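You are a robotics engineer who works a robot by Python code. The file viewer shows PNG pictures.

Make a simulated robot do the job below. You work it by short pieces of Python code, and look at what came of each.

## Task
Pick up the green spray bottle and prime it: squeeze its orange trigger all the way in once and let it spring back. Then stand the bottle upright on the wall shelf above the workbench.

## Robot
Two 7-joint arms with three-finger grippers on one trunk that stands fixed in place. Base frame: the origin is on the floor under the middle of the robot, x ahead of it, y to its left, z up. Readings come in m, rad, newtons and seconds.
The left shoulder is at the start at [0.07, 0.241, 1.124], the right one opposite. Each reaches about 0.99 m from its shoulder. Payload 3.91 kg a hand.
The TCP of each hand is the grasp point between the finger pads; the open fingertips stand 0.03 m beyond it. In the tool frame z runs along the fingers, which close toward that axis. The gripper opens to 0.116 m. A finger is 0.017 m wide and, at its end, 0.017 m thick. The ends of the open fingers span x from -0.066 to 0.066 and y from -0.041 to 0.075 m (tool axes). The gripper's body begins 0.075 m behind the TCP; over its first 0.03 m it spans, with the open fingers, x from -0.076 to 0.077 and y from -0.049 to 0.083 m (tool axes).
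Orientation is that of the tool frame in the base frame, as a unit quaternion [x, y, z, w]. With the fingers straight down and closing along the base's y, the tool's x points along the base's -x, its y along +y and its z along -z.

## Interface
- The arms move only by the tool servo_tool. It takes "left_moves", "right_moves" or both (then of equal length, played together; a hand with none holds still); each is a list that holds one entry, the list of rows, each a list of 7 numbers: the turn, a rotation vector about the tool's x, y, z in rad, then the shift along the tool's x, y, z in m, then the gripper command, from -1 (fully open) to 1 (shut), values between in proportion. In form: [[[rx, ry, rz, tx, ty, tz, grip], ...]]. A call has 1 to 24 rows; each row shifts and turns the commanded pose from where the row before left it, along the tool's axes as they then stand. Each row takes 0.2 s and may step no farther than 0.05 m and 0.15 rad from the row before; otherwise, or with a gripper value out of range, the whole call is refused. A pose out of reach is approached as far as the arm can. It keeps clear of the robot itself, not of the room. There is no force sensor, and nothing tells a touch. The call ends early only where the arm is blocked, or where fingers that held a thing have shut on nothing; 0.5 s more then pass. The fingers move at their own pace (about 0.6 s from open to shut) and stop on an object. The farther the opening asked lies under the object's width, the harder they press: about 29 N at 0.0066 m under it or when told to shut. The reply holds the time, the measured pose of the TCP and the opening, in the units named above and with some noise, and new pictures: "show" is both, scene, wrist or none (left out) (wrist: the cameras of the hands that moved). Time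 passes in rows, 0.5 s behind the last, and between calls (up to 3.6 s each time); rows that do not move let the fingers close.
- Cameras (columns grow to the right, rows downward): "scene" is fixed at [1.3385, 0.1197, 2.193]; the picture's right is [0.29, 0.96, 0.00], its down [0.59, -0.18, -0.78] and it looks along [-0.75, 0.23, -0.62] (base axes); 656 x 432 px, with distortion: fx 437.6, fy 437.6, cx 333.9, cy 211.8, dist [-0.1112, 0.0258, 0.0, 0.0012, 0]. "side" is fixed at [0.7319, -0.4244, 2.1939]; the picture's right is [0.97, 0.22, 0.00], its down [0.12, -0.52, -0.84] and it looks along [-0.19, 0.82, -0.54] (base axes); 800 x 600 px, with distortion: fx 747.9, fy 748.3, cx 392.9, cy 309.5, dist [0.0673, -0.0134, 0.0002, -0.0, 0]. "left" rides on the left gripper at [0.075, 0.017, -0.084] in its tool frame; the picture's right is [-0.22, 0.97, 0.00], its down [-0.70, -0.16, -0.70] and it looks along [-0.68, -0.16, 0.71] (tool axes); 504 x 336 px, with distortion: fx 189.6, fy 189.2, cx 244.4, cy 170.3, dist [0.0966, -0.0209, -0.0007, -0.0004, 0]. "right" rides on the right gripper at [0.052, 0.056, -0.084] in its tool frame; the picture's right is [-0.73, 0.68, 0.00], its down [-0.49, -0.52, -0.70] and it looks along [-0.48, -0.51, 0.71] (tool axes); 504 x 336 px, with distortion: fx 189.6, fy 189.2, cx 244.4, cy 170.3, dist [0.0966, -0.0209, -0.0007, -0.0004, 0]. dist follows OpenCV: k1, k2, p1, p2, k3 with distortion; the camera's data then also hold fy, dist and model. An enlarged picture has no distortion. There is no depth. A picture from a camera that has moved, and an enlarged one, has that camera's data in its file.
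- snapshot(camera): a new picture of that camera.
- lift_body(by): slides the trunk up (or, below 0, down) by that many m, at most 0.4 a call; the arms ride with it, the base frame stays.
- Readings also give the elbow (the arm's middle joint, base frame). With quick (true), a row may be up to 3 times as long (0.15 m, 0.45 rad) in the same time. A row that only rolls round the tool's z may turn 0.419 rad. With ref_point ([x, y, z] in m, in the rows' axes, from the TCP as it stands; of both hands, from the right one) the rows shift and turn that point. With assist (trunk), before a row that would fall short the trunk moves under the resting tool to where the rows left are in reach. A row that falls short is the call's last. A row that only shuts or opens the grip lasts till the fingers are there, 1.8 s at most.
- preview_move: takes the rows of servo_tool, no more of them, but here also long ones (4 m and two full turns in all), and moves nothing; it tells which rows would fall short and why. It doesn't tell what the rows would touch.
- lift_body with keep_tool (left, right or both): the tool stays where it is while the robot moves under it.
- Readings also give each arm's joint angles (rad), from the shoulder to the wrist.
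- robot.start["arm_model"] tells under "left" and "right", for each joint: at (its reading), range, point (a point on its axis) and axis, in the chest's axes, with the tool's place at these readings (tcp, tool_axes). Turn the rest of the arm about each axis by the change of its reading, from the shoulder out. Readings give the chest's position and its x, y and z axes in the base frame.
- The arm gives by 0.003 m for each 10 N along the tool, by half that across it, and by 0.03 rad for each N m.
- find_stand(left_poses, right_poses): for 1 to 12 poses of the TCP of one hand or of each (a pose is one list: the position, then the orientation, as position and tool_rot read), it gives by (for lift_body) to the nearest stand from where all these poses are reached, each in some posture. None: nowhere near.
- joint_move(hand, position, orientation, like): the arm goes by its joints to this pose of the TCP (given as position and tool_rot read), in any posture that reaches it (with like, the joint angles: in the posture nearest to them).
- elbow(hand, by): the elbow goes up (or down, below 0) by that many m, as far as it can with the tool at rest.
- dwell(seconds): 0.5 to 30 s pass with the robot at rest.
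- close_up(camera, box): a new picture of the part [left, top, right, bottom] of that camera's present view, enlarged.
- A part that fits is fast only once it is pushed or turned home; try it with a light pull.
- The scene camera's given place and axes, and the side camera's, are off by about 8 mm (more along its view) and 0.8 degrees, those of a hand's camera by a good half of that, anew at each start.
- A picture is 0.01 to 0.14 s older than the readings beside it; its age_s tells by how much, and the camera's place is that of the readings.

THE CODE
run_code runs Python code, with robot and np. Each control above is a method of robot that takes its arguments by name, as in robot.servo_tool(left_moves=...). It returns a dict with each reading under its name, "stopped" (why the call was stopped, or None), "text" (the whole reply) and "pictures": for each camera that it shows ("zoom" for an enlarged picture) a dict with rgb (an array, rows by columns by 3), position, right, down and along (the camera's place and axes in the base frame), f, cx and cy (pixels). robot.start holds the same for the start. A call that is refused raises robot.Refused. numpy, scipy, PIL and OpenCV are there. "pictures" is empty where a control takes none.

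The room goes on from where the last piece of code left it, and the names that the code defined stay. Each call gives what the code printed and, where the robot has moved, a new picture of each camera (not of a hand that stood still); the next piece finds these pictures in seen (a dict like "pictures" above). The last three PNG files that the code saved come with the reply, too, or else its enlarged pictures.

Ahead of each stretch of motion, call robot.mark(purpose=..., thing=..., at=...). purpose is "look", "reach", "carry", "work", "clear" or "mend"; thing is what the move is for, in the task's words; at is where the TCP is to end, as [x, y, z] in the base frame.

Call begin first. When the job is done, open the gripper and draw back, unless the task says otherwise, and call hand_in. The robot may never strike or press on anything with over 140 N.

Request:
begin()

```text
The code runs in /workdir/runs/start0.
t: 0.0
left_position: [0.6156, 0.2417, 1.4028]
left_tool_rot: [0.0, 1.0, 0.0, 0.0]
left_finger_gap: 0.1164
left_joint angles: [2.669, 0.068, 0.185, 0.684, 0.944, -2.646, 1.173]
left_elbow: [0.2672, 0.2624, 1.4398]
right_position: [0.6134, -0.2399, 1.2814]
right_tool_rot: [0.0, 1.0, 0.0, 0.0]
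right_finger_gap: 0.1161
right_joint angles: [2.798, 0.157, 0.22, 1.213, 0.429, -1.974, 0.798]
right_elbow: [0.2225, -0.2913, 1.4612]
trunk travel left (down, up): [-0.661, 0.179]
chest position: [0.0043, -0.0003, 1.1241]
chest axes: [[1.0, 0.0, -0.0039], [0.0, 1.0, 0.0001], [0.0039, -0.0001, 1.0]]
at 0 s; pictures: scene, right, left, side
```

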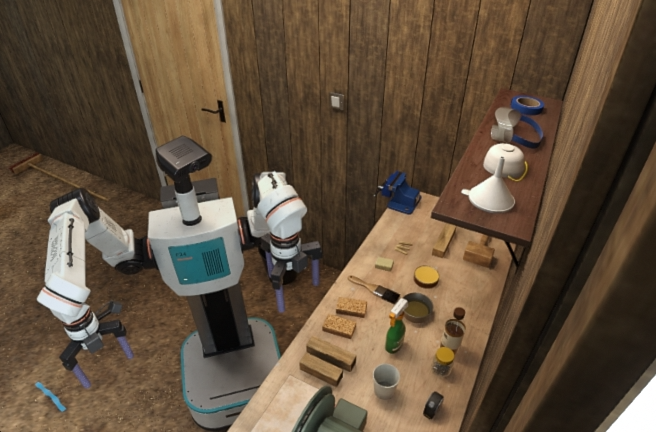

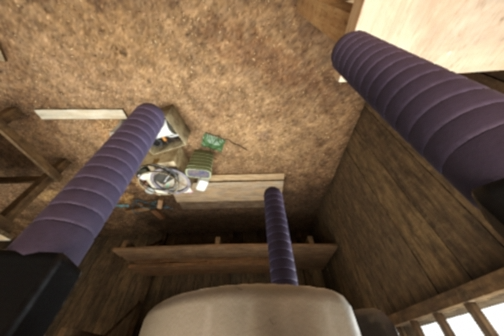

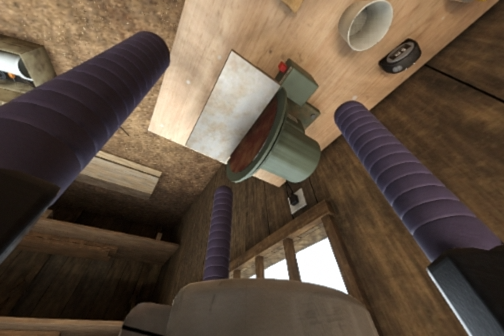

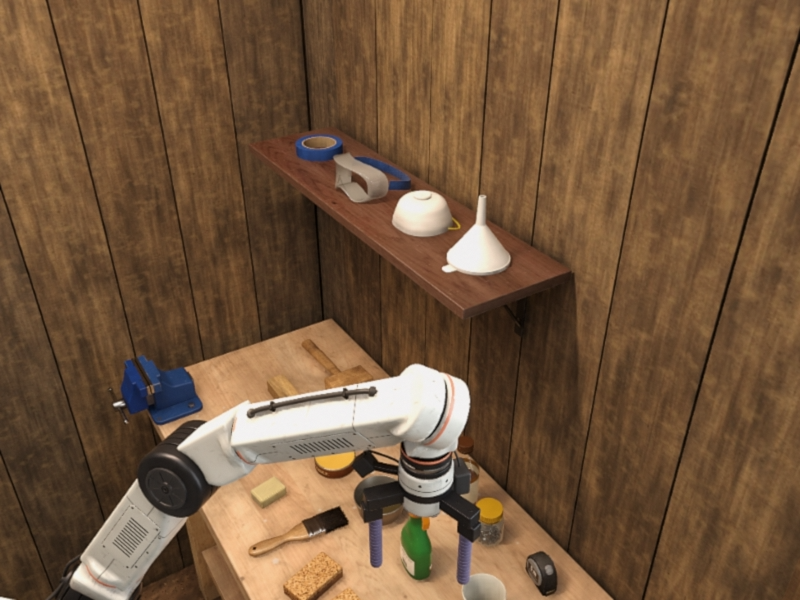

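```python
import json
print(robot.start.keys())
print(robot.start['arm_model'])
for k,v in robot.start['pictures'].items():
    print(k,{a:b for a,b in v.items() if a!='rgb'})
z1=robot.close_up(camera='scene',box=[360,285,440,365])
z2=robot.close_up(camera='side',box=[360,480,480,600])
z3=robot.close_up(camera='scene',box=[410,70,590,270])
print(z1['text'])
print({a:b for a,b in z1['pictures']['zoom'].items() if a!='rgb'}, z1['pictures']['zoom']['rgb'].shape)
```

```text
dict_keys(['stopped', 'text', 't', 'left_position', 'left_tool_rot', 'left_finger_gap', 'left_joint angles', 'left_elbow', 'right_position', 'right_tool_rot', 'right_finger_gap', 'right_joint angles', 'right_elbow', 'trunk travel left (down, up)', 'chest position', 'chest axes', 'pictures', 'arm_model'])
{'left': {'at': [2.66931, 0.06772, 0.1857, 0.68434, 0.94422, -2.64592, 1.17286], 'range': [[-1.15192, 2.96706], [-0.40143, 2.56563], [-2.56563, 2.56563], [0.03491, 2.51327], [-2.86234, 2.86234], [-2.86234, 2.86234], [-3.00197, 3.00197]], 'point': [[0.0656, 0.1652, 0.0006], [0.0656, 0.2411, 0.0006], [0.1156, 0.2486, 0.0995], [0.261, 0.2602, 0.316], [0.3612, 0.2582, 0.3972], [0.6016, 0.2413, 0.5076], [0.602, 0.2413, 0.4526]], 'axis': [[0.0, -1.0, 0.0001], [-0.8923, 0.0, 0.4515], [-0.4504, -0.0678, -0.8902], [0.1347, 0.9805, -0.1428], [-0.9069, 0.064, -0.4164], [-0.802, -0.3358, 0.494], [-0.0077, 0.0, 1.0]], 'slides': [False, False, False, False, False, False, False], 'tcp': [0.6033, 0.2413, 0.2826], 'tool_axes': [[-1.0, -0.0003, -0.0077], [-0.0003, 1.0, 0.0], [0.0077, 0.0, -1.0]]}, 'right': {'at': [2.79846, 0.15656, 0.22044, 1.21335, 0.42848, -1.97397, 0.79727], 'range': [[-1.15192, 2.96706], [-0.40143, 2.56563], [-2.56563, 2.56563], [0.03491, 2.51327], [-2.86234, 2.86234], [-2.86234, 2.86234], [-3.00197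, 3.00197]], 'point': [[0.0656, -0.165, 0.0006], [0.0656, -0.2409, 0.0006], [0.1021, -0.2582, 0.1041], [0.2175, -0.2916, 0.3359], [0.3401, -0.2804, 0.3741], [0.602, -0.2412, 0.3879], [0.6024, -0.2412, 0.3329]], 'axis': [[0.0, -1.0, 0.0001], [0.9431, 0.0, -0.3326], [0.3286, -0.1559, 0.9315], [-0.1556, 0.9639, 0.2162], [0.9877, 0.1478, 0.0519], [0.623, -0.6055, -0.4952], [0.008, 0.0, -1.0]], 'slides': [False, False, False, False, False, False, False], 'tcp': [0.6038, -0.2412, 0.1629], 'tool_axes': [[-1.0, 0.0008, -0.008], [0.0008, 1.0, 0.0], [0.008, 0.0, -1.0]]}}
scene {'position': array([1.3385, 0.1197, 2.193 ]), 'right': array([0.2869, 0.958 , 0.    ]), 'down': array([ 0.5944, -0.178 , -0.7843]), 'along': array([-0.7513,  0.225 , -0.6204]), 'f': 437.6, 'cx': 333.9, 'cy': 211.8, 'fy': 437.6, 'dist': array([-0.1112,  0.0258,  0.    ,  0.0012,  0.    ]), 'model': 'radial', 'age_s': 0.119}
right {'position': array([ 0.5616, -0.1851,  1.3655]), 'right': array([7.326e-01, 6.807e-01, 3.000e-04]), 'down': array([ 0.486 , -0.5235,  0.6998]), 'along': array([ 0.4765, -0.5125, -0.7143]), 'f': 189.6, 'cx': 244.4, 'cy': 170.3, 'fy': 189.2, 'dist': array([ 0.0966, -0.0209, -0.0007, -0.0004,  0.    ]), 'model': 'radial', 'age_s': 0.116}
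left {'position': array([0.5392, 0.2592, 1.4846]), 'right': array([2.226e-01, 9.749e-01, 7.000e-04]), 'down': array([ 0.6962, -0.1595,  0.6998]), 'along': array([ 0.6825, -0.1554, -0.7143]), 'f': 189.6, 'cx': 244.4, 'cy': 170.3, 'fy': 189.2, 'dist': array([ 0.0966, -0.0209, -0.0007, -0.0004,  0.    ]), 'model': 'radial', 'age_s': 0.131}
side {'position': array([ 0.7319, -0.4244,  2.1939]), 'right': array([0.9745, 0.2244, 0.    ]), 'down': array([ 0.1201, -0.5215, -0.8447]), 'along': array([-0.1895,  0.8232, -0.5352]), 'f': 747.9, 'cx': 392.9, 'cy': 309.5, 'fy': 748.3, 'dist': array([ 0.0673, -0.0134,  0.0002, -0.    ,  0.    ]), 'model': 'radial', 'age_s': 0.126}
5.29 times; it has an f, cx and cy of its own
{'position': array([1.3385, 0.1197, 2.193 ]), 'right': array([0.2869, 0.958 , 0.    ]), 'down': array([ 0.5944, -0.178 , -0.7843]), 'along': array([-0.7513,  0.225 , -0.6204]), 'f': 2313.4, 'cx': -27.0, 'cy': -388.6, 'age_s': 0.119} (437, 656, 3)
at 0 s; pictures: 002_zoom.png, 003_zoom.png, 004_zoom.png
```

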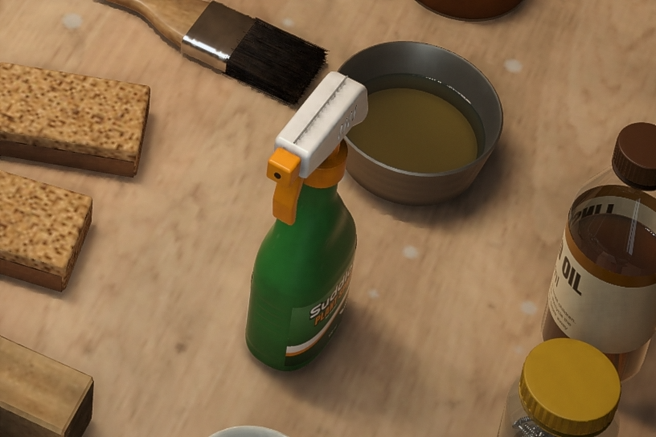

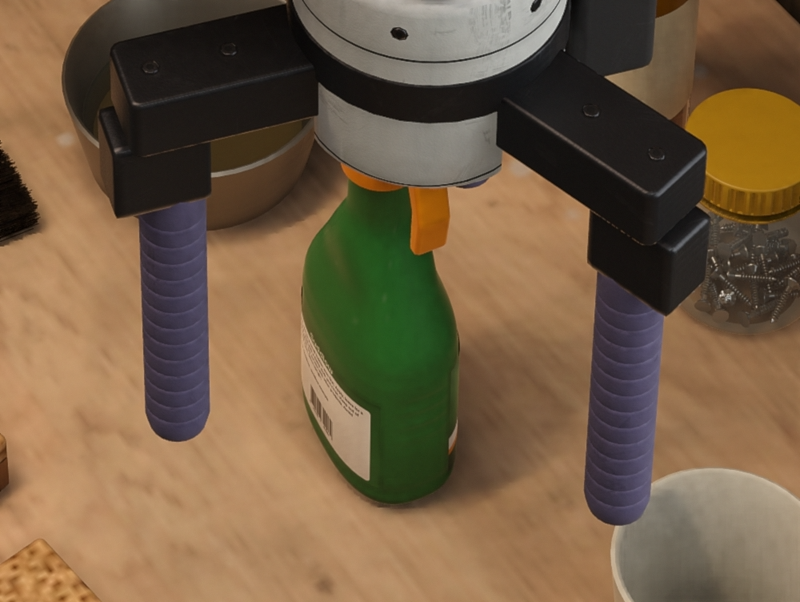

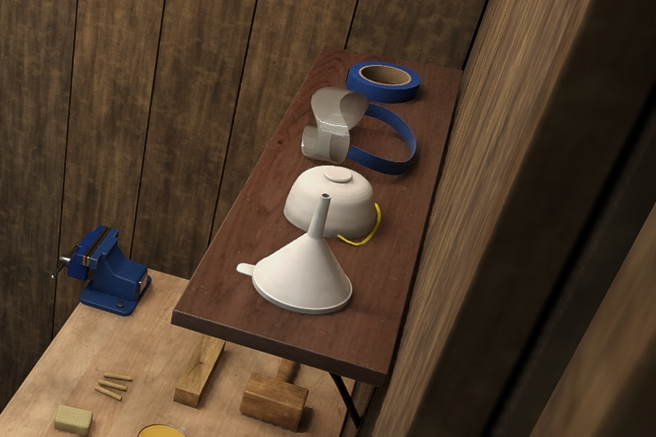

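```python
import cv2
from PIL import Image, ImageDraw
from scipy.spatial.transform import Rotation as Rot
np.set_printoptions(precision=4,suppress=True)
def camR(c): return np.array([c['right'],c['down'],c['along']]).T
def ray(c,u,v):
    K=np.array([[c['f'],0,c['cx']],[0,c.get('fy',c['f']),c['cy']],[0,0,1]])
    d=c.get('dist',None)
    if d is None: x,y=(u-c['cx'])/K[0,0],(v-c['cy'])/K[1,1]
    else: x,y=cv2.undistortPointsIter(np.array([[[u,v]]],float),K,np.array(d,float),None,None,(3,100,1e-9))[0,0]
    r=camR(c)@np.array([x,y,1.]); return np.array(c['position']),r/np.linalg.norm(r)
def proj(c,P):
    P=np.atleast_2d(np.array(P,float)); Q=(P-c['position'])@camR(c)
    K=np.array([[c['f'],0,c['cx']],[0,c.get('fy',c['f']),c['cy']],[0,0,1]])
    d=c.get('dist',None)
    p,_=cv2.projectPoints(Q,np.zeros(3),np.zeros(3),K,np.zeros(5) if d is None else np.array(d,float))
    return p[:,0,:]
def tri(*obs):
    A=np.zeros((3,3));b=np.zeros(3);rs=[]
    for c,u,v in obs:
        o,r=ray(c,u,v);M=np.eye(3)-np.outer(r,r);A+=M;b+=M@o;rs.append((o,M))
    P=np.linalg.solve(A,b); return P,[round(float(np.linalg.norm(M@(P-o))),4) for o,M in rs]
def onz(c,u,v,z):
    o,r=ray(c,u,v); return o+r*(z-o[2])/r[2]
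def zoom(cam,box,name=None):
    z=robot.close_up(camera=cam,box=box)['pictures']['zoom']
    if name: Image.fromarray(z['rgb']).save(name+'.png')
    return z
S0=robot.start['pictures']
Z1=z1['pictures']['zoom'];Z2=z2['pictures']['zoom'];Z3=z3['pictures']['zoom']
Z4=zoom('side',[235,90,595,360],'a')
Z5=zoom('scene',[325,180,505,300],'b')
Z6=zoom('side',[90,300,410,540],'c')
```

```text
at 0 s; pictures: a.png, b.png, c.png
```

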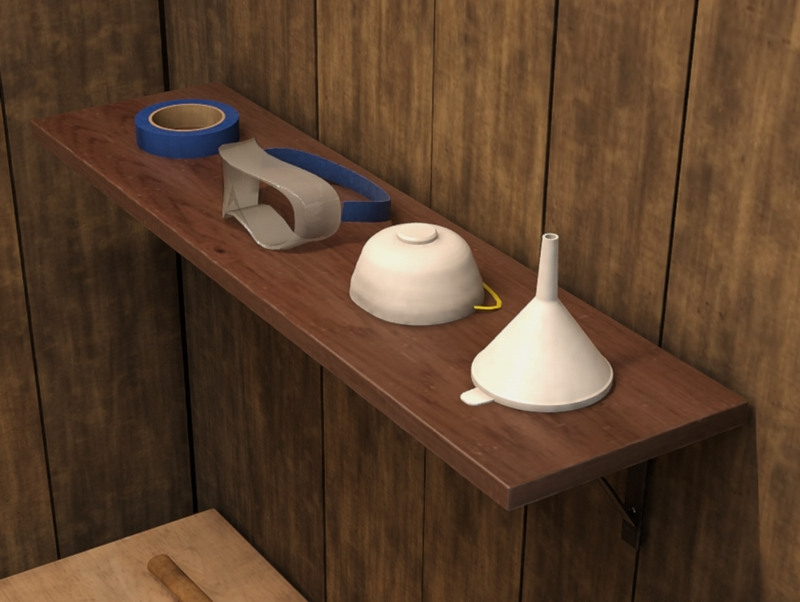

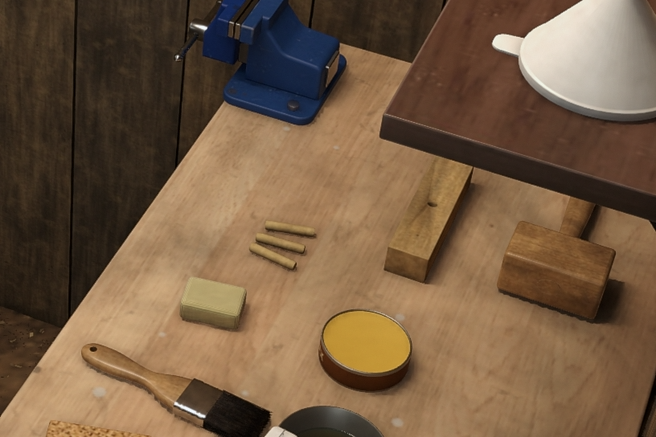

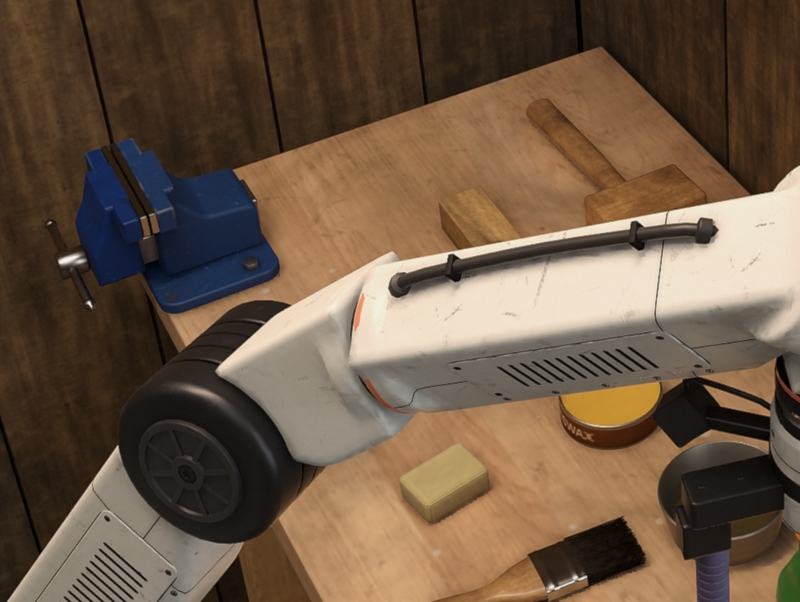

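```python
pairs={
'shelf near front':((Z3,173,310),(Z4,509,488)),
'shelf near back':((Z3,387,375),(Z4,749,403)),
'shelf far front':((Z3,324,48),(Z4,31,122)),
'shelf far back':((Z3,462,70),(Z4,216,85)),
'funnel tip':((Z3,326,196),(Z4,550,236)),
'funnel tab':((Z3,240,268),(Z4,467,398)),
'mask top':((Z3,337,174),(Z4,417,231)),
'tape':((Z3,384,74),(Z4,187,116)),
'vise screw':((Z5,293,104),(Z6,251,263)),
'soap corner':((Z5,237,316),(Z6,488,468)),
'spot':((Z5,245,392),(Z6,575,526)),
'jar lid':((Z1,571,380),(Z2,755,138)),
'trigger tip':((Z1,284,221),(Z2,430,250)),
}
for k,v in pairs.items(): print(k,*tri(*v))
```

```text
shelf near front [0.6179 0.5823 1.5499] [0.0055, 0.0055]
shelf near back [0.7819 0.7473 1.5497] [0.0055, 0.0055]
shelf far front [0.0079 1.1866 1.5541] [0.009, 0.009]
shelf far back [0.1664 1.3494 1.5558] [0.0066, 0.0066]
funnel tip [0.618  0.7489 1.6727] [0.0059, 0.0059]
funnel tab [0.5683 0.6964 1.5532] [0.0071, 0.0071]
mask top [0.4942 0.8644 1.6144] [0.0069, 0.0069]
tape [0.192  1.1668 1.5839] [0.0079, 0.0079]
vise screw [-0.0968  0.9047  0.9577] [0.0095, 0.0095]
soap corner [0.2348 0.6898 0.9577] [0.0102, 0.0102]
spot [0.3219 0.6646 0.9338] [0.0089, 0.0089]
jar lid [0.6869 0.6824 1.0106] [0.009, 0.009]
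trigger tip [0.5773 0.5421 1.0726] [0.0083, 0.0083]
at 0 s; pictures: none, as the robot has not moved
```

```python
st=robot.start
def pose(r,h): return np.array(r[h+'_position']),Rot.from_quat(r[h+'_tool_rot']).as_matrix()
def fingers(gap,z):
    r=gap/2+0.0085
    return np.array([[0,r,z],[-r*0.866,-r/2,z],[r*0.866,-r/2,z]])
def overlay(c,pts,name,lines=None,rad=3):
    im=Image.fromarray(c['rgb']).copy();d=ImageDraw.Draw(im)
    if pts is not None:
        for p in proj(c,pts): d.ellipse([p[0]-rad,p[1]-rad,p[0]+rad,p[1]+rad],outline=(255,0,0))
    for L in lines or []:
        d.line([tuple(p) for p in proj(c,L)],fill=(0,255,255))
    im.save(name+'.png')
def fpts(r,h):
    p,R=pose(r,h);g=r[h+'_finger_gap']
    return p+fingers(g,0.0215)@R.T,[np.array([p+R@a,p+R@b]) for a,b in zip(fingers(g,0.03),fingers(g,-0.05))]
Z7=zoom('scene',[250,235,340,320]);Z8=zoom('scene',[50,300,150,400]);Z9=zoom('side',[345,460,505,600])
for Z,h,n in((Z7,'left','a'),(Z8,'right','b'),(Z9,'left','c')):
    a,b=fpts(st,h);overlay(Z,a,n,b);print(proj(Z,a))
```

```text
[[473.4421 235.6285]
 [297.9911 371.4823]
 [249.6812 195.9411]]
[[502.9298 218.5472]
 [312.98   346.8829]
 [339.3168 181.1419]]
[[417.7804 240.284 ]
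 [547.3105 526.3382]
 [168.9953 454.359 ]]
at 0 s; pictures: a.png, b.png, c.png
```

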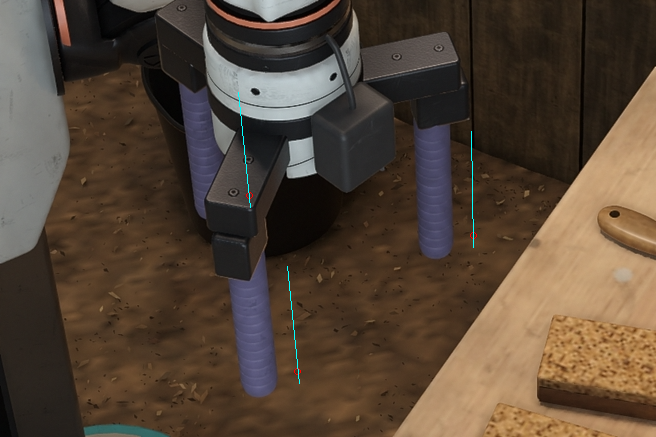

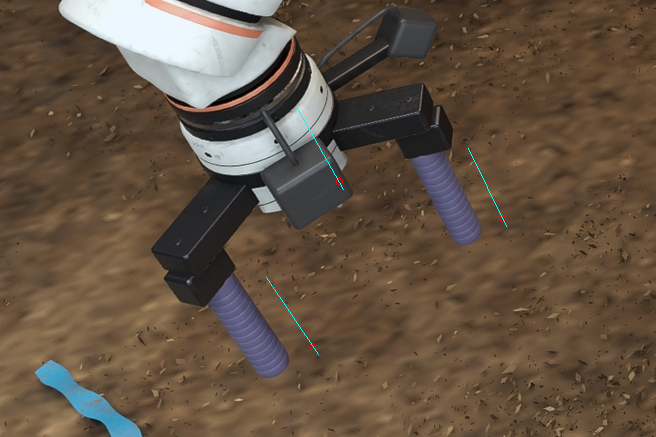

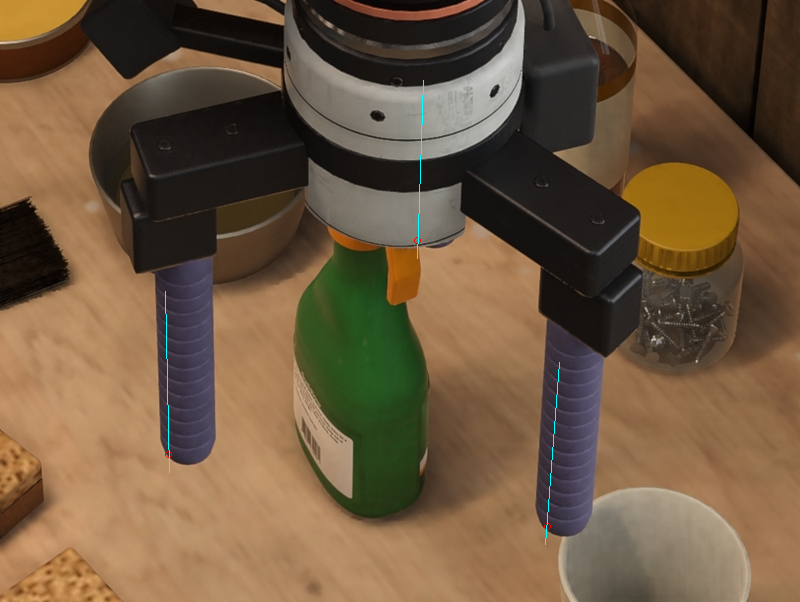

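```python
from scipy.optimize import least_squares
def which(c): return 'scene' if abs(c['position'][0]-1.3385)<1e-3 else 'side'
CAL={'scene':np.zeros(6),'side':np.zeros(6)}
def cal(c,x=None):
    x=CAL[which(c)] if x is None else x
    R=Rot.from_rotvec(x[:3]).as_matrix();d=dict(c)
    for k in('right','down','along'): d[k]=R@c[k]
    d['position']=c['position']+x[3:];return d
FL=fpts(st,'left')[0];FR=fpts(st,'right')[0]
known=[(Z7,436,242,FL[0]),(Z7,259,380,FL[1]),(Z8,467,231,FR[0]),(Z8,272,361,FR[1]),(Z9,564,510,FL[1]),(Z9,188,438,FL[2]),(Z9,438,224,FL[0])]
def fitcal():
    def res(x):
        X={'scene':x[:6],'side':x[6:]};r=[]
        for n in X:
            r+=list(X[n][:3]/0.01);c=S0[n];r+=list((camR(c).T@X[n][3:])/np.array([.005,.005,.009]))
        for c,u,v,P in known:
            o,d=ray(cal(c,X[which(c)]),u,v);r+=list(np.cross(d,P-o)/0.001)
        zs=[]
        for k,ob in pairs.items():
            obs=[(cal(c,X[which(c)]),u,v) for c,u,v in ob]
            (o1,d1),(o2,d2)=[ray(*o) for o in obs[:2]];n=np.cross(d1,d2);n/=np.linalg.norm(n)
            r.append((o1-o2)@n/0.002)
            if k.startswith('shelf'): zs.append(tri(*obs)[0][2])
        r+=list((np.array(zs)-np.mean(zs))/0.002)
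        return np.array(r)
    s=least_squares(res,np.zeros(12),loss='soft_l1');CAL['scene']=s.x[:6];CAL['side']=s.x[6:];print(s.x,s.fun.round(1))
fitcal()
def T(*ob): return tri(*[(cal(c),u,v) for c,u,v in ob])
PT={}
for k,v in pairs.items(): PT[k]=T(*v)[0];print(k,*T(*v))
```

```text
[ 0.0072  0.0024 -0.0104  0.0005  0.0055 -0.0031 -0.005   0.0031  0.0006
 -0.0017 -0.0014  0.0006] [ 0.7  0.2 -1.   1.1  0.3  0.3 -0.5  0.3  0.1 -0.4  0.  -0.1 -0.1 -0.6
 -0.   0.  -0.2 -0.  -0.3  0.5  0.   0.2 -0.2 -0.1  0.5 -0.4 -0.3  0.1
  0.  -0.  -0.2  0.7  0.6 -0.4 -0.5  0.8 -2.3  0.1  1.   0.4 -0.1 -0.5
  0.9 -0.3  0.9  0.2  0.3 -0.1 -0.5  0.3]
shelf near front [0.6078 0.608  1.5326] [0.0004, 0.0004]
shelf near back [0.7761 0.7764 1.5318] [0.0005, 0.0005]
shelf far front [-0.0281  1.248   1.531 ] [0.0008, 0.0008]
shelf far back [0.1373 1.4156 1.5327] [0.0023, 0.0023]
funnel tip [0.6088 0.7788 1.6585] [0.0001, 0.0001]
funnel tab [0.5566 0.7266 1.5352] [0.001, 0.001]
mask top [0.4805 0.9011 1.5973] [0.0004, 0.0004]
tape [0.1652 1.2227 1.563 ] [0.0001, 0.0001]
vise screw [-0.1468  0.9634  0.904 ] [0.0005, 0.0005]
soap corner [0.2034 0.7319 0.9104] [0.0009, 0.0009]
spot [0.2944 0.7043 0.8869] [0.0003, 0.0003]
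jar lid [0.6745 0.7166 0.971 ] [0.0009, 0.0009]
trigger tip [0.5616 0.5717 1.0365] [0.0002, 0.0002]
at 0 s; pictures: none, as the robot has not moved
```

```python
def topview(c,z,o,ex,ey,W,H,sc,name,grid=0.05):
    ii,jj=np.meshgrid(np.arange(int(W*sc)),np.arange(int(H*sc)))
    P=np.array([o[0],o[1],z])+ii.reshape(-1,1)/sc*np.array(ex)+(H-jj.reshape(-1,1)/sc)*np.array(ey)
    Q=(P-c['position'])@camR(c);x=Q[:,0]/Q[:,2];y=Q[:,1]/Q[:,2]
    if 'dist' in c:
        k=c['dist'];r2=x*x+y*y;f=1+k[0]*r2+k[1]*r2*r2
        x,y=x*f+2*k[2]*x*y+k[3]*(r2+2*x*x),y*f+k[2]*(r2+2*y*y)+2*k[3]*x*y
    mx=(x*c['f']+c['cx']).reshape(ii.shape).astype('f4');my=(y*c.get('fy',c['f'])+c['cy']).reshape(ii.shape).astype('f4')
    im=Image.fromarray(cv2.remap(c['rgb'],mx,my,cv2.INTER_CUBIC));d=ImageDraw.Draw(im)
    for a in np.arange(0,W,grid):
        for b in np.arange(0,H,grid): d.ellipse([a*sc-1,(H-b)*sc-1,a*sc+1,(H-b)*sc+1],fill=(0,255,255))
    im.save(name+'.png')
es=PT['shelf near front']-PT['shelf far front'];es[2]=0;Ls=np.linalg.norm(es);es/=Ls;ed=np.cross([0,0,1],es);print(es,ed,Ls)
topview(cal(Z4),1.532,PT['shelf far front']-0.05*es-0.05*ed,es,ed,1.0,0.35,1100,'a')
Z10=zoom('scene',[290,260,500,400])
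topview(cal(Z10),0.887,[0.25,0.25],[1,0,0],[0,1,0],0.65,0.65,1200,'b')
Z11=zoom('scene',[372,292,426,328],'c')
```

```text
[ 0.7048 -0.7094  0.    ] [ 0.7094  0.7048 -0.    ] 0.9021562665392968
at 0 s; pictures: a.png, b.png, c.png
```

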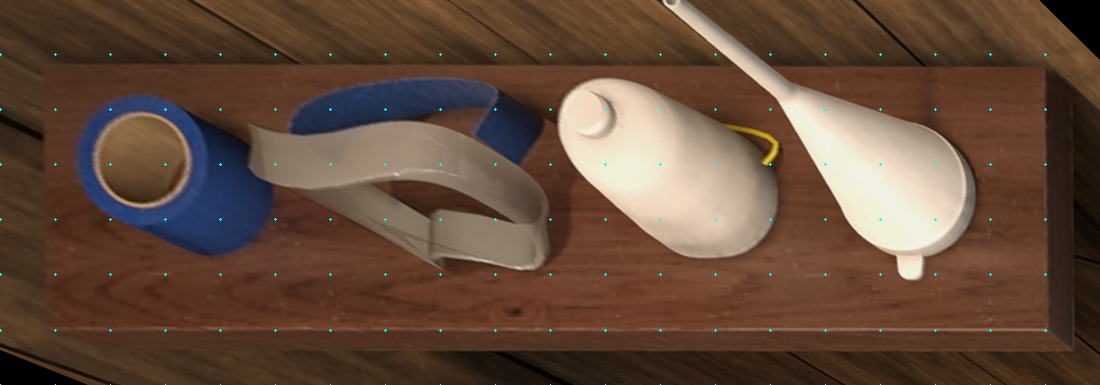

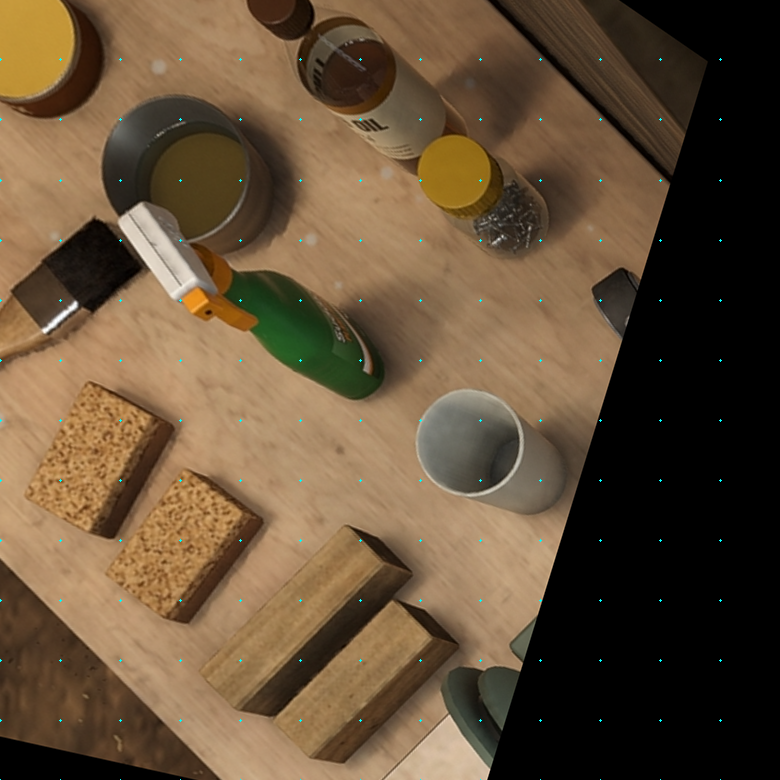

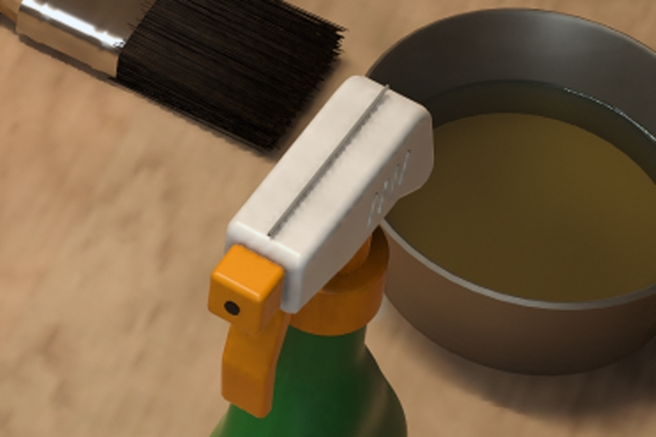

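```python
c11=cal(Z11);c1=cal(Z1);c2=cal(Z2)
for z in (1.09,1.10,1.11):
    a=onz(c11,270,235,z);b=onz(c11,388,86,z);d=a-b;print(z,a,b,np.linalg.norm(d),np.degrees(np.arctan2(d[1],d[0])))
# neck axis
print('collar',T((Z1,323,168),(Z2,379,163)))
print('neck',T((Z1,318,200),(Z2,379,200)))
topview(cal(Z9),0.887,[0.40,0.5],[1,0,0],[0,1,0],0.25,0.25,2800,'a',0.01)
topview(c1,0.887,[0.40,0.5],[1,0,0],[0,1,0],0.25,0.25,2800,'b',0.01)
L0=S0['left']
print(proj(L0,[0.53,0.605,0.95]))
```

```text
1.09 [0.5473 0.5793 1.09  ] [0.5093 0.6311 1.09  ] 0.06422844514441597 -53.736461471603185
1.1 [0.5545 0.5751 1.1   ] [0.5169 0.6265 1.1   ] 0.06364451790779992 -53.7364614716033
1.11 [0.5617 0.571  1.11  ] [0.5244 0.6219 1.11  ] 0.0630605906711838 -53.736461471603135
collar (array([0.5336, 0.6095, 1.0382]), [0.0003, 0.0003])
neck (array([0.5352, 0.6093, 1.0134]), [0.0027, 0.0027])
[[ 462.0693 -113.113 ]]
at 0 s; pictures: a.png, b.png
```

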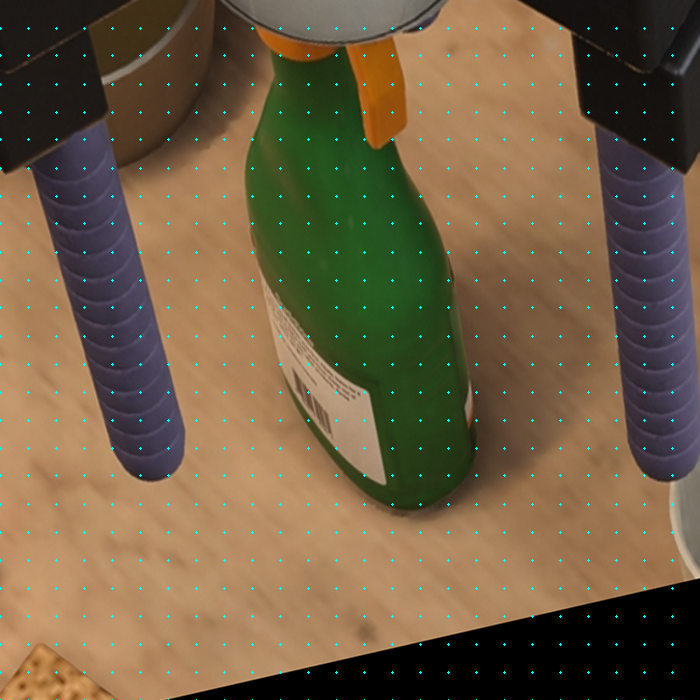

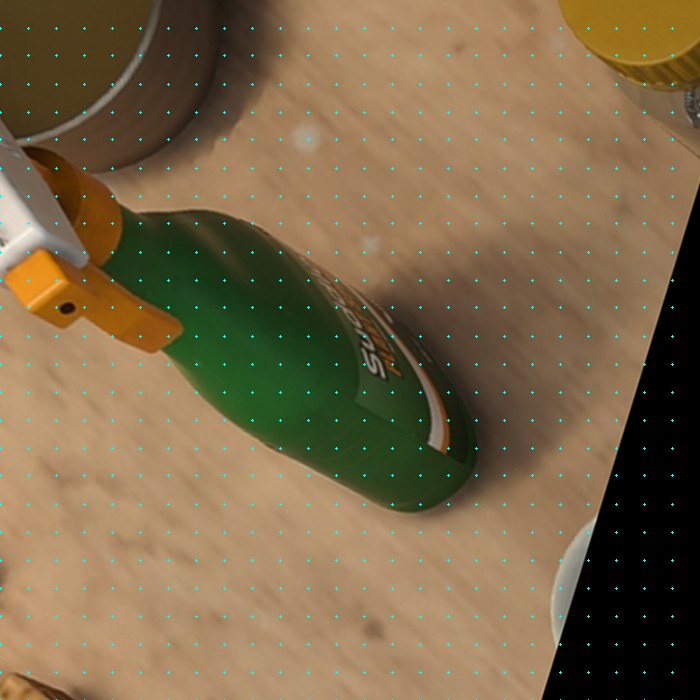

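```python
ZB=0.887
def ring(C,yaw,a,b,z,n=2.5):
    t=np.linspace(0,2*np.pi,61);x=a*np.sign(np.cos(t))*abs(np.cos(t))**(2/n);y=b*np.sign(np.sin(t))*abs(np.sin(t))**(2/n)
    R=Rot.from_euler('z',yaw).as_matrix();return np.array(C)+np.c_[x,y,np.full_like(x,z)]@R.T
B0=np.array([0.5325,0.6065,ZB]);yaw0=np.radians(-53.7)
Ls_=[ring(B0,yaw0,0.043,0.025,z) for z in(0.005,0.045,0.085)]+[ring(B0,yaw0,0.013,0.013,0.14,2),ring(B0,yaw0,0.016,0.016,0.15,2),ring(B0,yaw0,0.016,0.016,0.165,2)]
overlay(c1,None,'a',Ls_);overlay(c2,None,'b',Ls_)
RB=Rot.from_euler('z',yaw0).as_matrix()
def onplane(c,u,v,P,n):
    o,r=ray(c,u,v);return o+r*((P-o)@n)/(r@n)
for n,(u,v),off in [('seam f',(270,235),0),('seam b',(388,86),0),('nozzle',(232,307),0),('trig tip mid',(243,408),0),('trig tip side',(264,417),0.006),('trig knee',(268,378),0.006),('trig top',(290,316),0.006),('head rear low',(433,165),0.012),('head rear top',(429,110),0.012),('head front low',(297,311),0.012)]:
    print(n,RB.T@(onplane(c11,u,v,B0+off*RB[:,1],RB[:,1])-B0))
print(RB.T@(PT['trigger tip']-B0))
print('cup',T((S0['scene'],386,376),(Z9,655,573)))
print('bowl',T((Z1,420,109),(Z9,200,155)))
```

```text
seam f [0.0401 0.     0.2154]
seam b [-0.0235  0.      0.2153]
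nozzle [0.0578 0.     0.2035]
trig tip mid [0.0417 0.     0.1438]
trig tip side [0.0406 0.006  0.1434]
trig knee [0.0417 0.006  0.1615]
trig top [0.0332 0.006  0.1792]
head rear low [-0.035   0.012   0.1799]
head rear top [-0.0254  0.012   0.212 ]
head front low [0.043  0.012  0.1959]
[0.0453 0.0028 0.1495]
cup (array([0.6878, 0.5042, 0.97  ]), [0.0002, 0.0002])
bowl (array([0.4217, 0.7465, 0.9175]), [0.0001, 0.0001])
at 0 s; pictures: a.png, b.png
```

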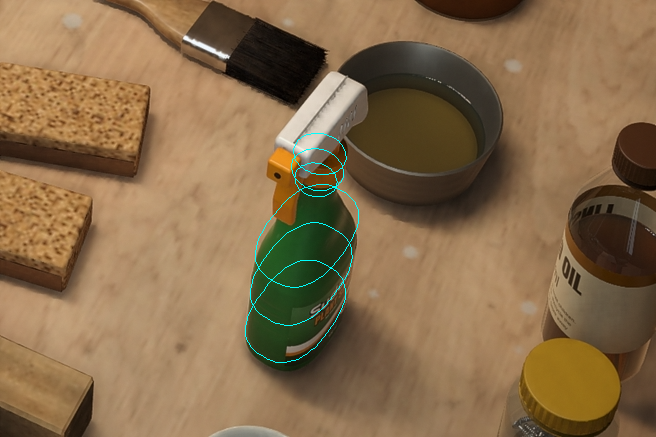

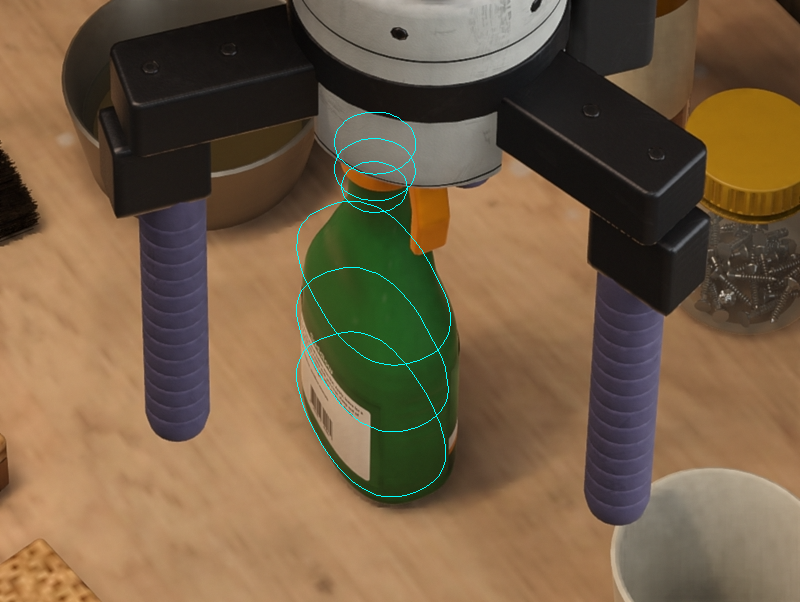

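```python
from scipy.spatial.transform import Slerp
from scipy.interpolate import CubicSpline
AM=robot.start['arm_model']
def fk(h,q,chest=None,CA=None):
    m=AM[h];chest=np.array(st['chest position']) if chest is None else chest;CA=np.array(st['chest axes']).T if CA is None else CA
    R=np.eye(3);t=np.zeros(3);pts=[];ax=[]
    for i in range(7):
        p=np.array(m['point'][i]);a=np.array(m['axis'][i]);a/=np.linalg.norm(a)
        pts.append(R@p+t);ax.append(R@a)
        Ri=Rot.from_rotvec(a*(q[i]-m['at'][i])).as_matrix();t=t+R@(p-Ri@p);R=R@Ri
    tcp=R@np.array(m['tcp'])+t;Rt=R@np.array(m['tool_axes']).T
    return chest+CA@tcp,CA@Rt,chest+np.array(pts)@CA.T,np.array(ax)@CA.T
def ik(h,q,p,R,chest=None,n=60):
    q=np.array(q,float);rg=np.array(AM[h]['range'])
    for _ in range(n):
        pp,RR,pts,ax=fk(h,q,chest);e=np.r_[p-pp,0.3*Rot.from_matrix(R@RR.T).as_rotvec()]
        if np.linalg.norm(e)<1e-4:break
        J=np.vstack([np.cross(ax,pp-pts).T,0.3*ax.T]);dq=J.T@np.linalg.solve(J@J.T+1e-4*np.eye(6),e)
        q=np.clip(q+dq*min(1,0.2/np.abs(dq).max()),rg[:,0],rg[:,1])
    return q,np.linalg.norm(e)
def toolR(head,tilt=0,roll=0):
    h,t=np.radians(head),np.radians(tilt)
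    z=np.array([np.cos(h)*np.cos(t),np.sin(h)*np.cos(t),-np.sin(t)]);x=np.array([np.cos(h)*np.sin(t),np.sin(h)*np.sin(t),np.cos(t)])
    return np.c_[x,np.cross(z,x),z]@Rot.from_euler('z',np.radians(roll)).as_matrix()
def ease(n,ramp=0.25):
    t=(np.arange(n)+0.5)/n;v=np.minimum(1,np.minimum(t,1-t)/ramp+0.1);s=np.cumsum(v);return s/s[-1]
def bez(P,s):
    P=[np.array(p,float) for p in P]
    def f(t):
        Q=P
        while len(Q)>1: Q=[a*(1-t)+b*t for a,b in zip(Q[:-1],Q[1:])]
        return Q[0]
    tt=np.linspace(0,1,300);X=np.array([f(t) for t in tt]);L=np.r_[0,np.cumsum(np.linalg.norm(np.diff(X,axis=0),axis=1))]
    if L[-1]<1e-9: return np.array([P[0]]*len(s))
    return np.array([f(t) for t in np.interp(np.array(s)*L[-1],L,tt)])
def slerp(R0,R1,s): return Slerp([0,1],Rot.from_matrix([R0,R1]))(np.clip(s,0,1)).as_matrix()
def rows(p0,R0,Ps,Rs,g):
    out=[];g=np.broadcast_to(g,len(Ps))
    for p,R,gg in zip(Ps,Rs,g):
        out.append([float(v) for v in np.r_[Rot.from_matrix(R0.T@R).as_rotvec(),R0.T@(p-p0),gg]]);p0,R0=p,R
    a=np.array(out);print('rows',len(out),'max turn %.3f step %.3f'%(np.linalg.norm(a[:,:3],axis=1).max(),np.linalg.norm(a[:,3:6],axis=1).max()))
    return out
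def sim(h,q,Ps,Rs,chest=None,every=3):
    for i,(p,R) in enumerate(zip(Ps,Rs)):
        q,e=ik(h,q,p,R,chest)
        if i%every==0 or i==len(Ps)-1:
            _,_,pts,_=fk(h,q,chest);print(i,'q',q.round(2),'tcp',p.round(2),'elb',pts[3].round(2),'wr',pts[5].round(2),round(e,4))
    return q
B0=np.array([0.535,0.6055,ZB])
pL,RL=pose(st,'left')
Rg=toolR(-53.7,15)
pg=B0+RB@np.array([-0.012,0.008,0.165])
pre=pg-0.075*Rg[:,2]+np.array([0,0,0.025])
s=ease(24,0.15);Ps=bez([pL,[0.53,0.45,1.27],pre+np.array([-0.02,0.02,0.13]),pre],s);Rs=slerp(RL,Rg,s)
rw=rows(pL,RL,Ps,Rs,-1)
qpre=sim('left',st['left_joint angles'],Ps,Rs)
print(robot.preview_move(left_moves=[rw]))
```

```text
rows 24 max turn 0.114 step 0.027
0 q [ 2.65  0.08  0.18  0.66  0.97 -2.67  1.21] tcp [0.61 0.25 1.4 ] elb [0.27 0.26 1.43] wr [0.62 0.25 1.62] 0.0
3 q [ 2.72  0.2   0.12  0.86  0.95 -2.53  1.24] tcp [0.59 0.3  1.37] elb [0.25 0.31 1.44] wr [0.61 0.34 1.59] 0.0
6 q [ 2.79  0.37  0.01  1.    0.98 -2.45  1.35] tcp [0.57 0.37 1.33] elb [0.22 0.37 1.44] wr [0.59 0.45 1.54] 0.0
9 q [ 2.84  0.53 -0.1   1.07  1.04 -2.41  1.48] tcp [0.55 0.44 1.3 ] elb [0.2  0.43 1.42] wr [0.56 0.57 1.48] 0.0
12 q [ 2.88  0.69 -0.22  1.07  1.11 -2.39  1.63] tcp [0.52 0.51 1.27] elb [0.17 0.48 1.39] wr [0.51 0.67 1.42] 0.0
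15 q [ 2.91  0.85 -0.34  1.03  1.18 -2.37  1.78] tcp [0.5  0.58 1.23] elb [0.15 0.53 1.35] wr [0.46 0.77 1.35] 0.0
18 q [ 2.94  0.99 -0.46  0.98  1.23 -2.29  1.89] tcp [0.49 0.65 1.18] elb [0.14 0.56 1.31] wr [0.41 0.84 1.27] 0.0
21 q [ 2.97  1.06 -0.63  1.05  1.25 -2.07  1.84] tcp [0.49 0.68 1.12] elb [0.12 0.57 1.28] wr [0.37 0.86 1.18] 0.0001
23 q [ 2.97  1.05 -0.69  1.11  1.28 -1.99  1.79] tcp [0.49 0.68 1.1 ] elb [0.12 0.57 1.28] wr [0.36 0.85 1.15] 0.0001
{'stopped': None, 'text': 'every row is in reach', 'every row is in reach': '', 'pictures': {}}
at 0 s; pictures: scene, side
```

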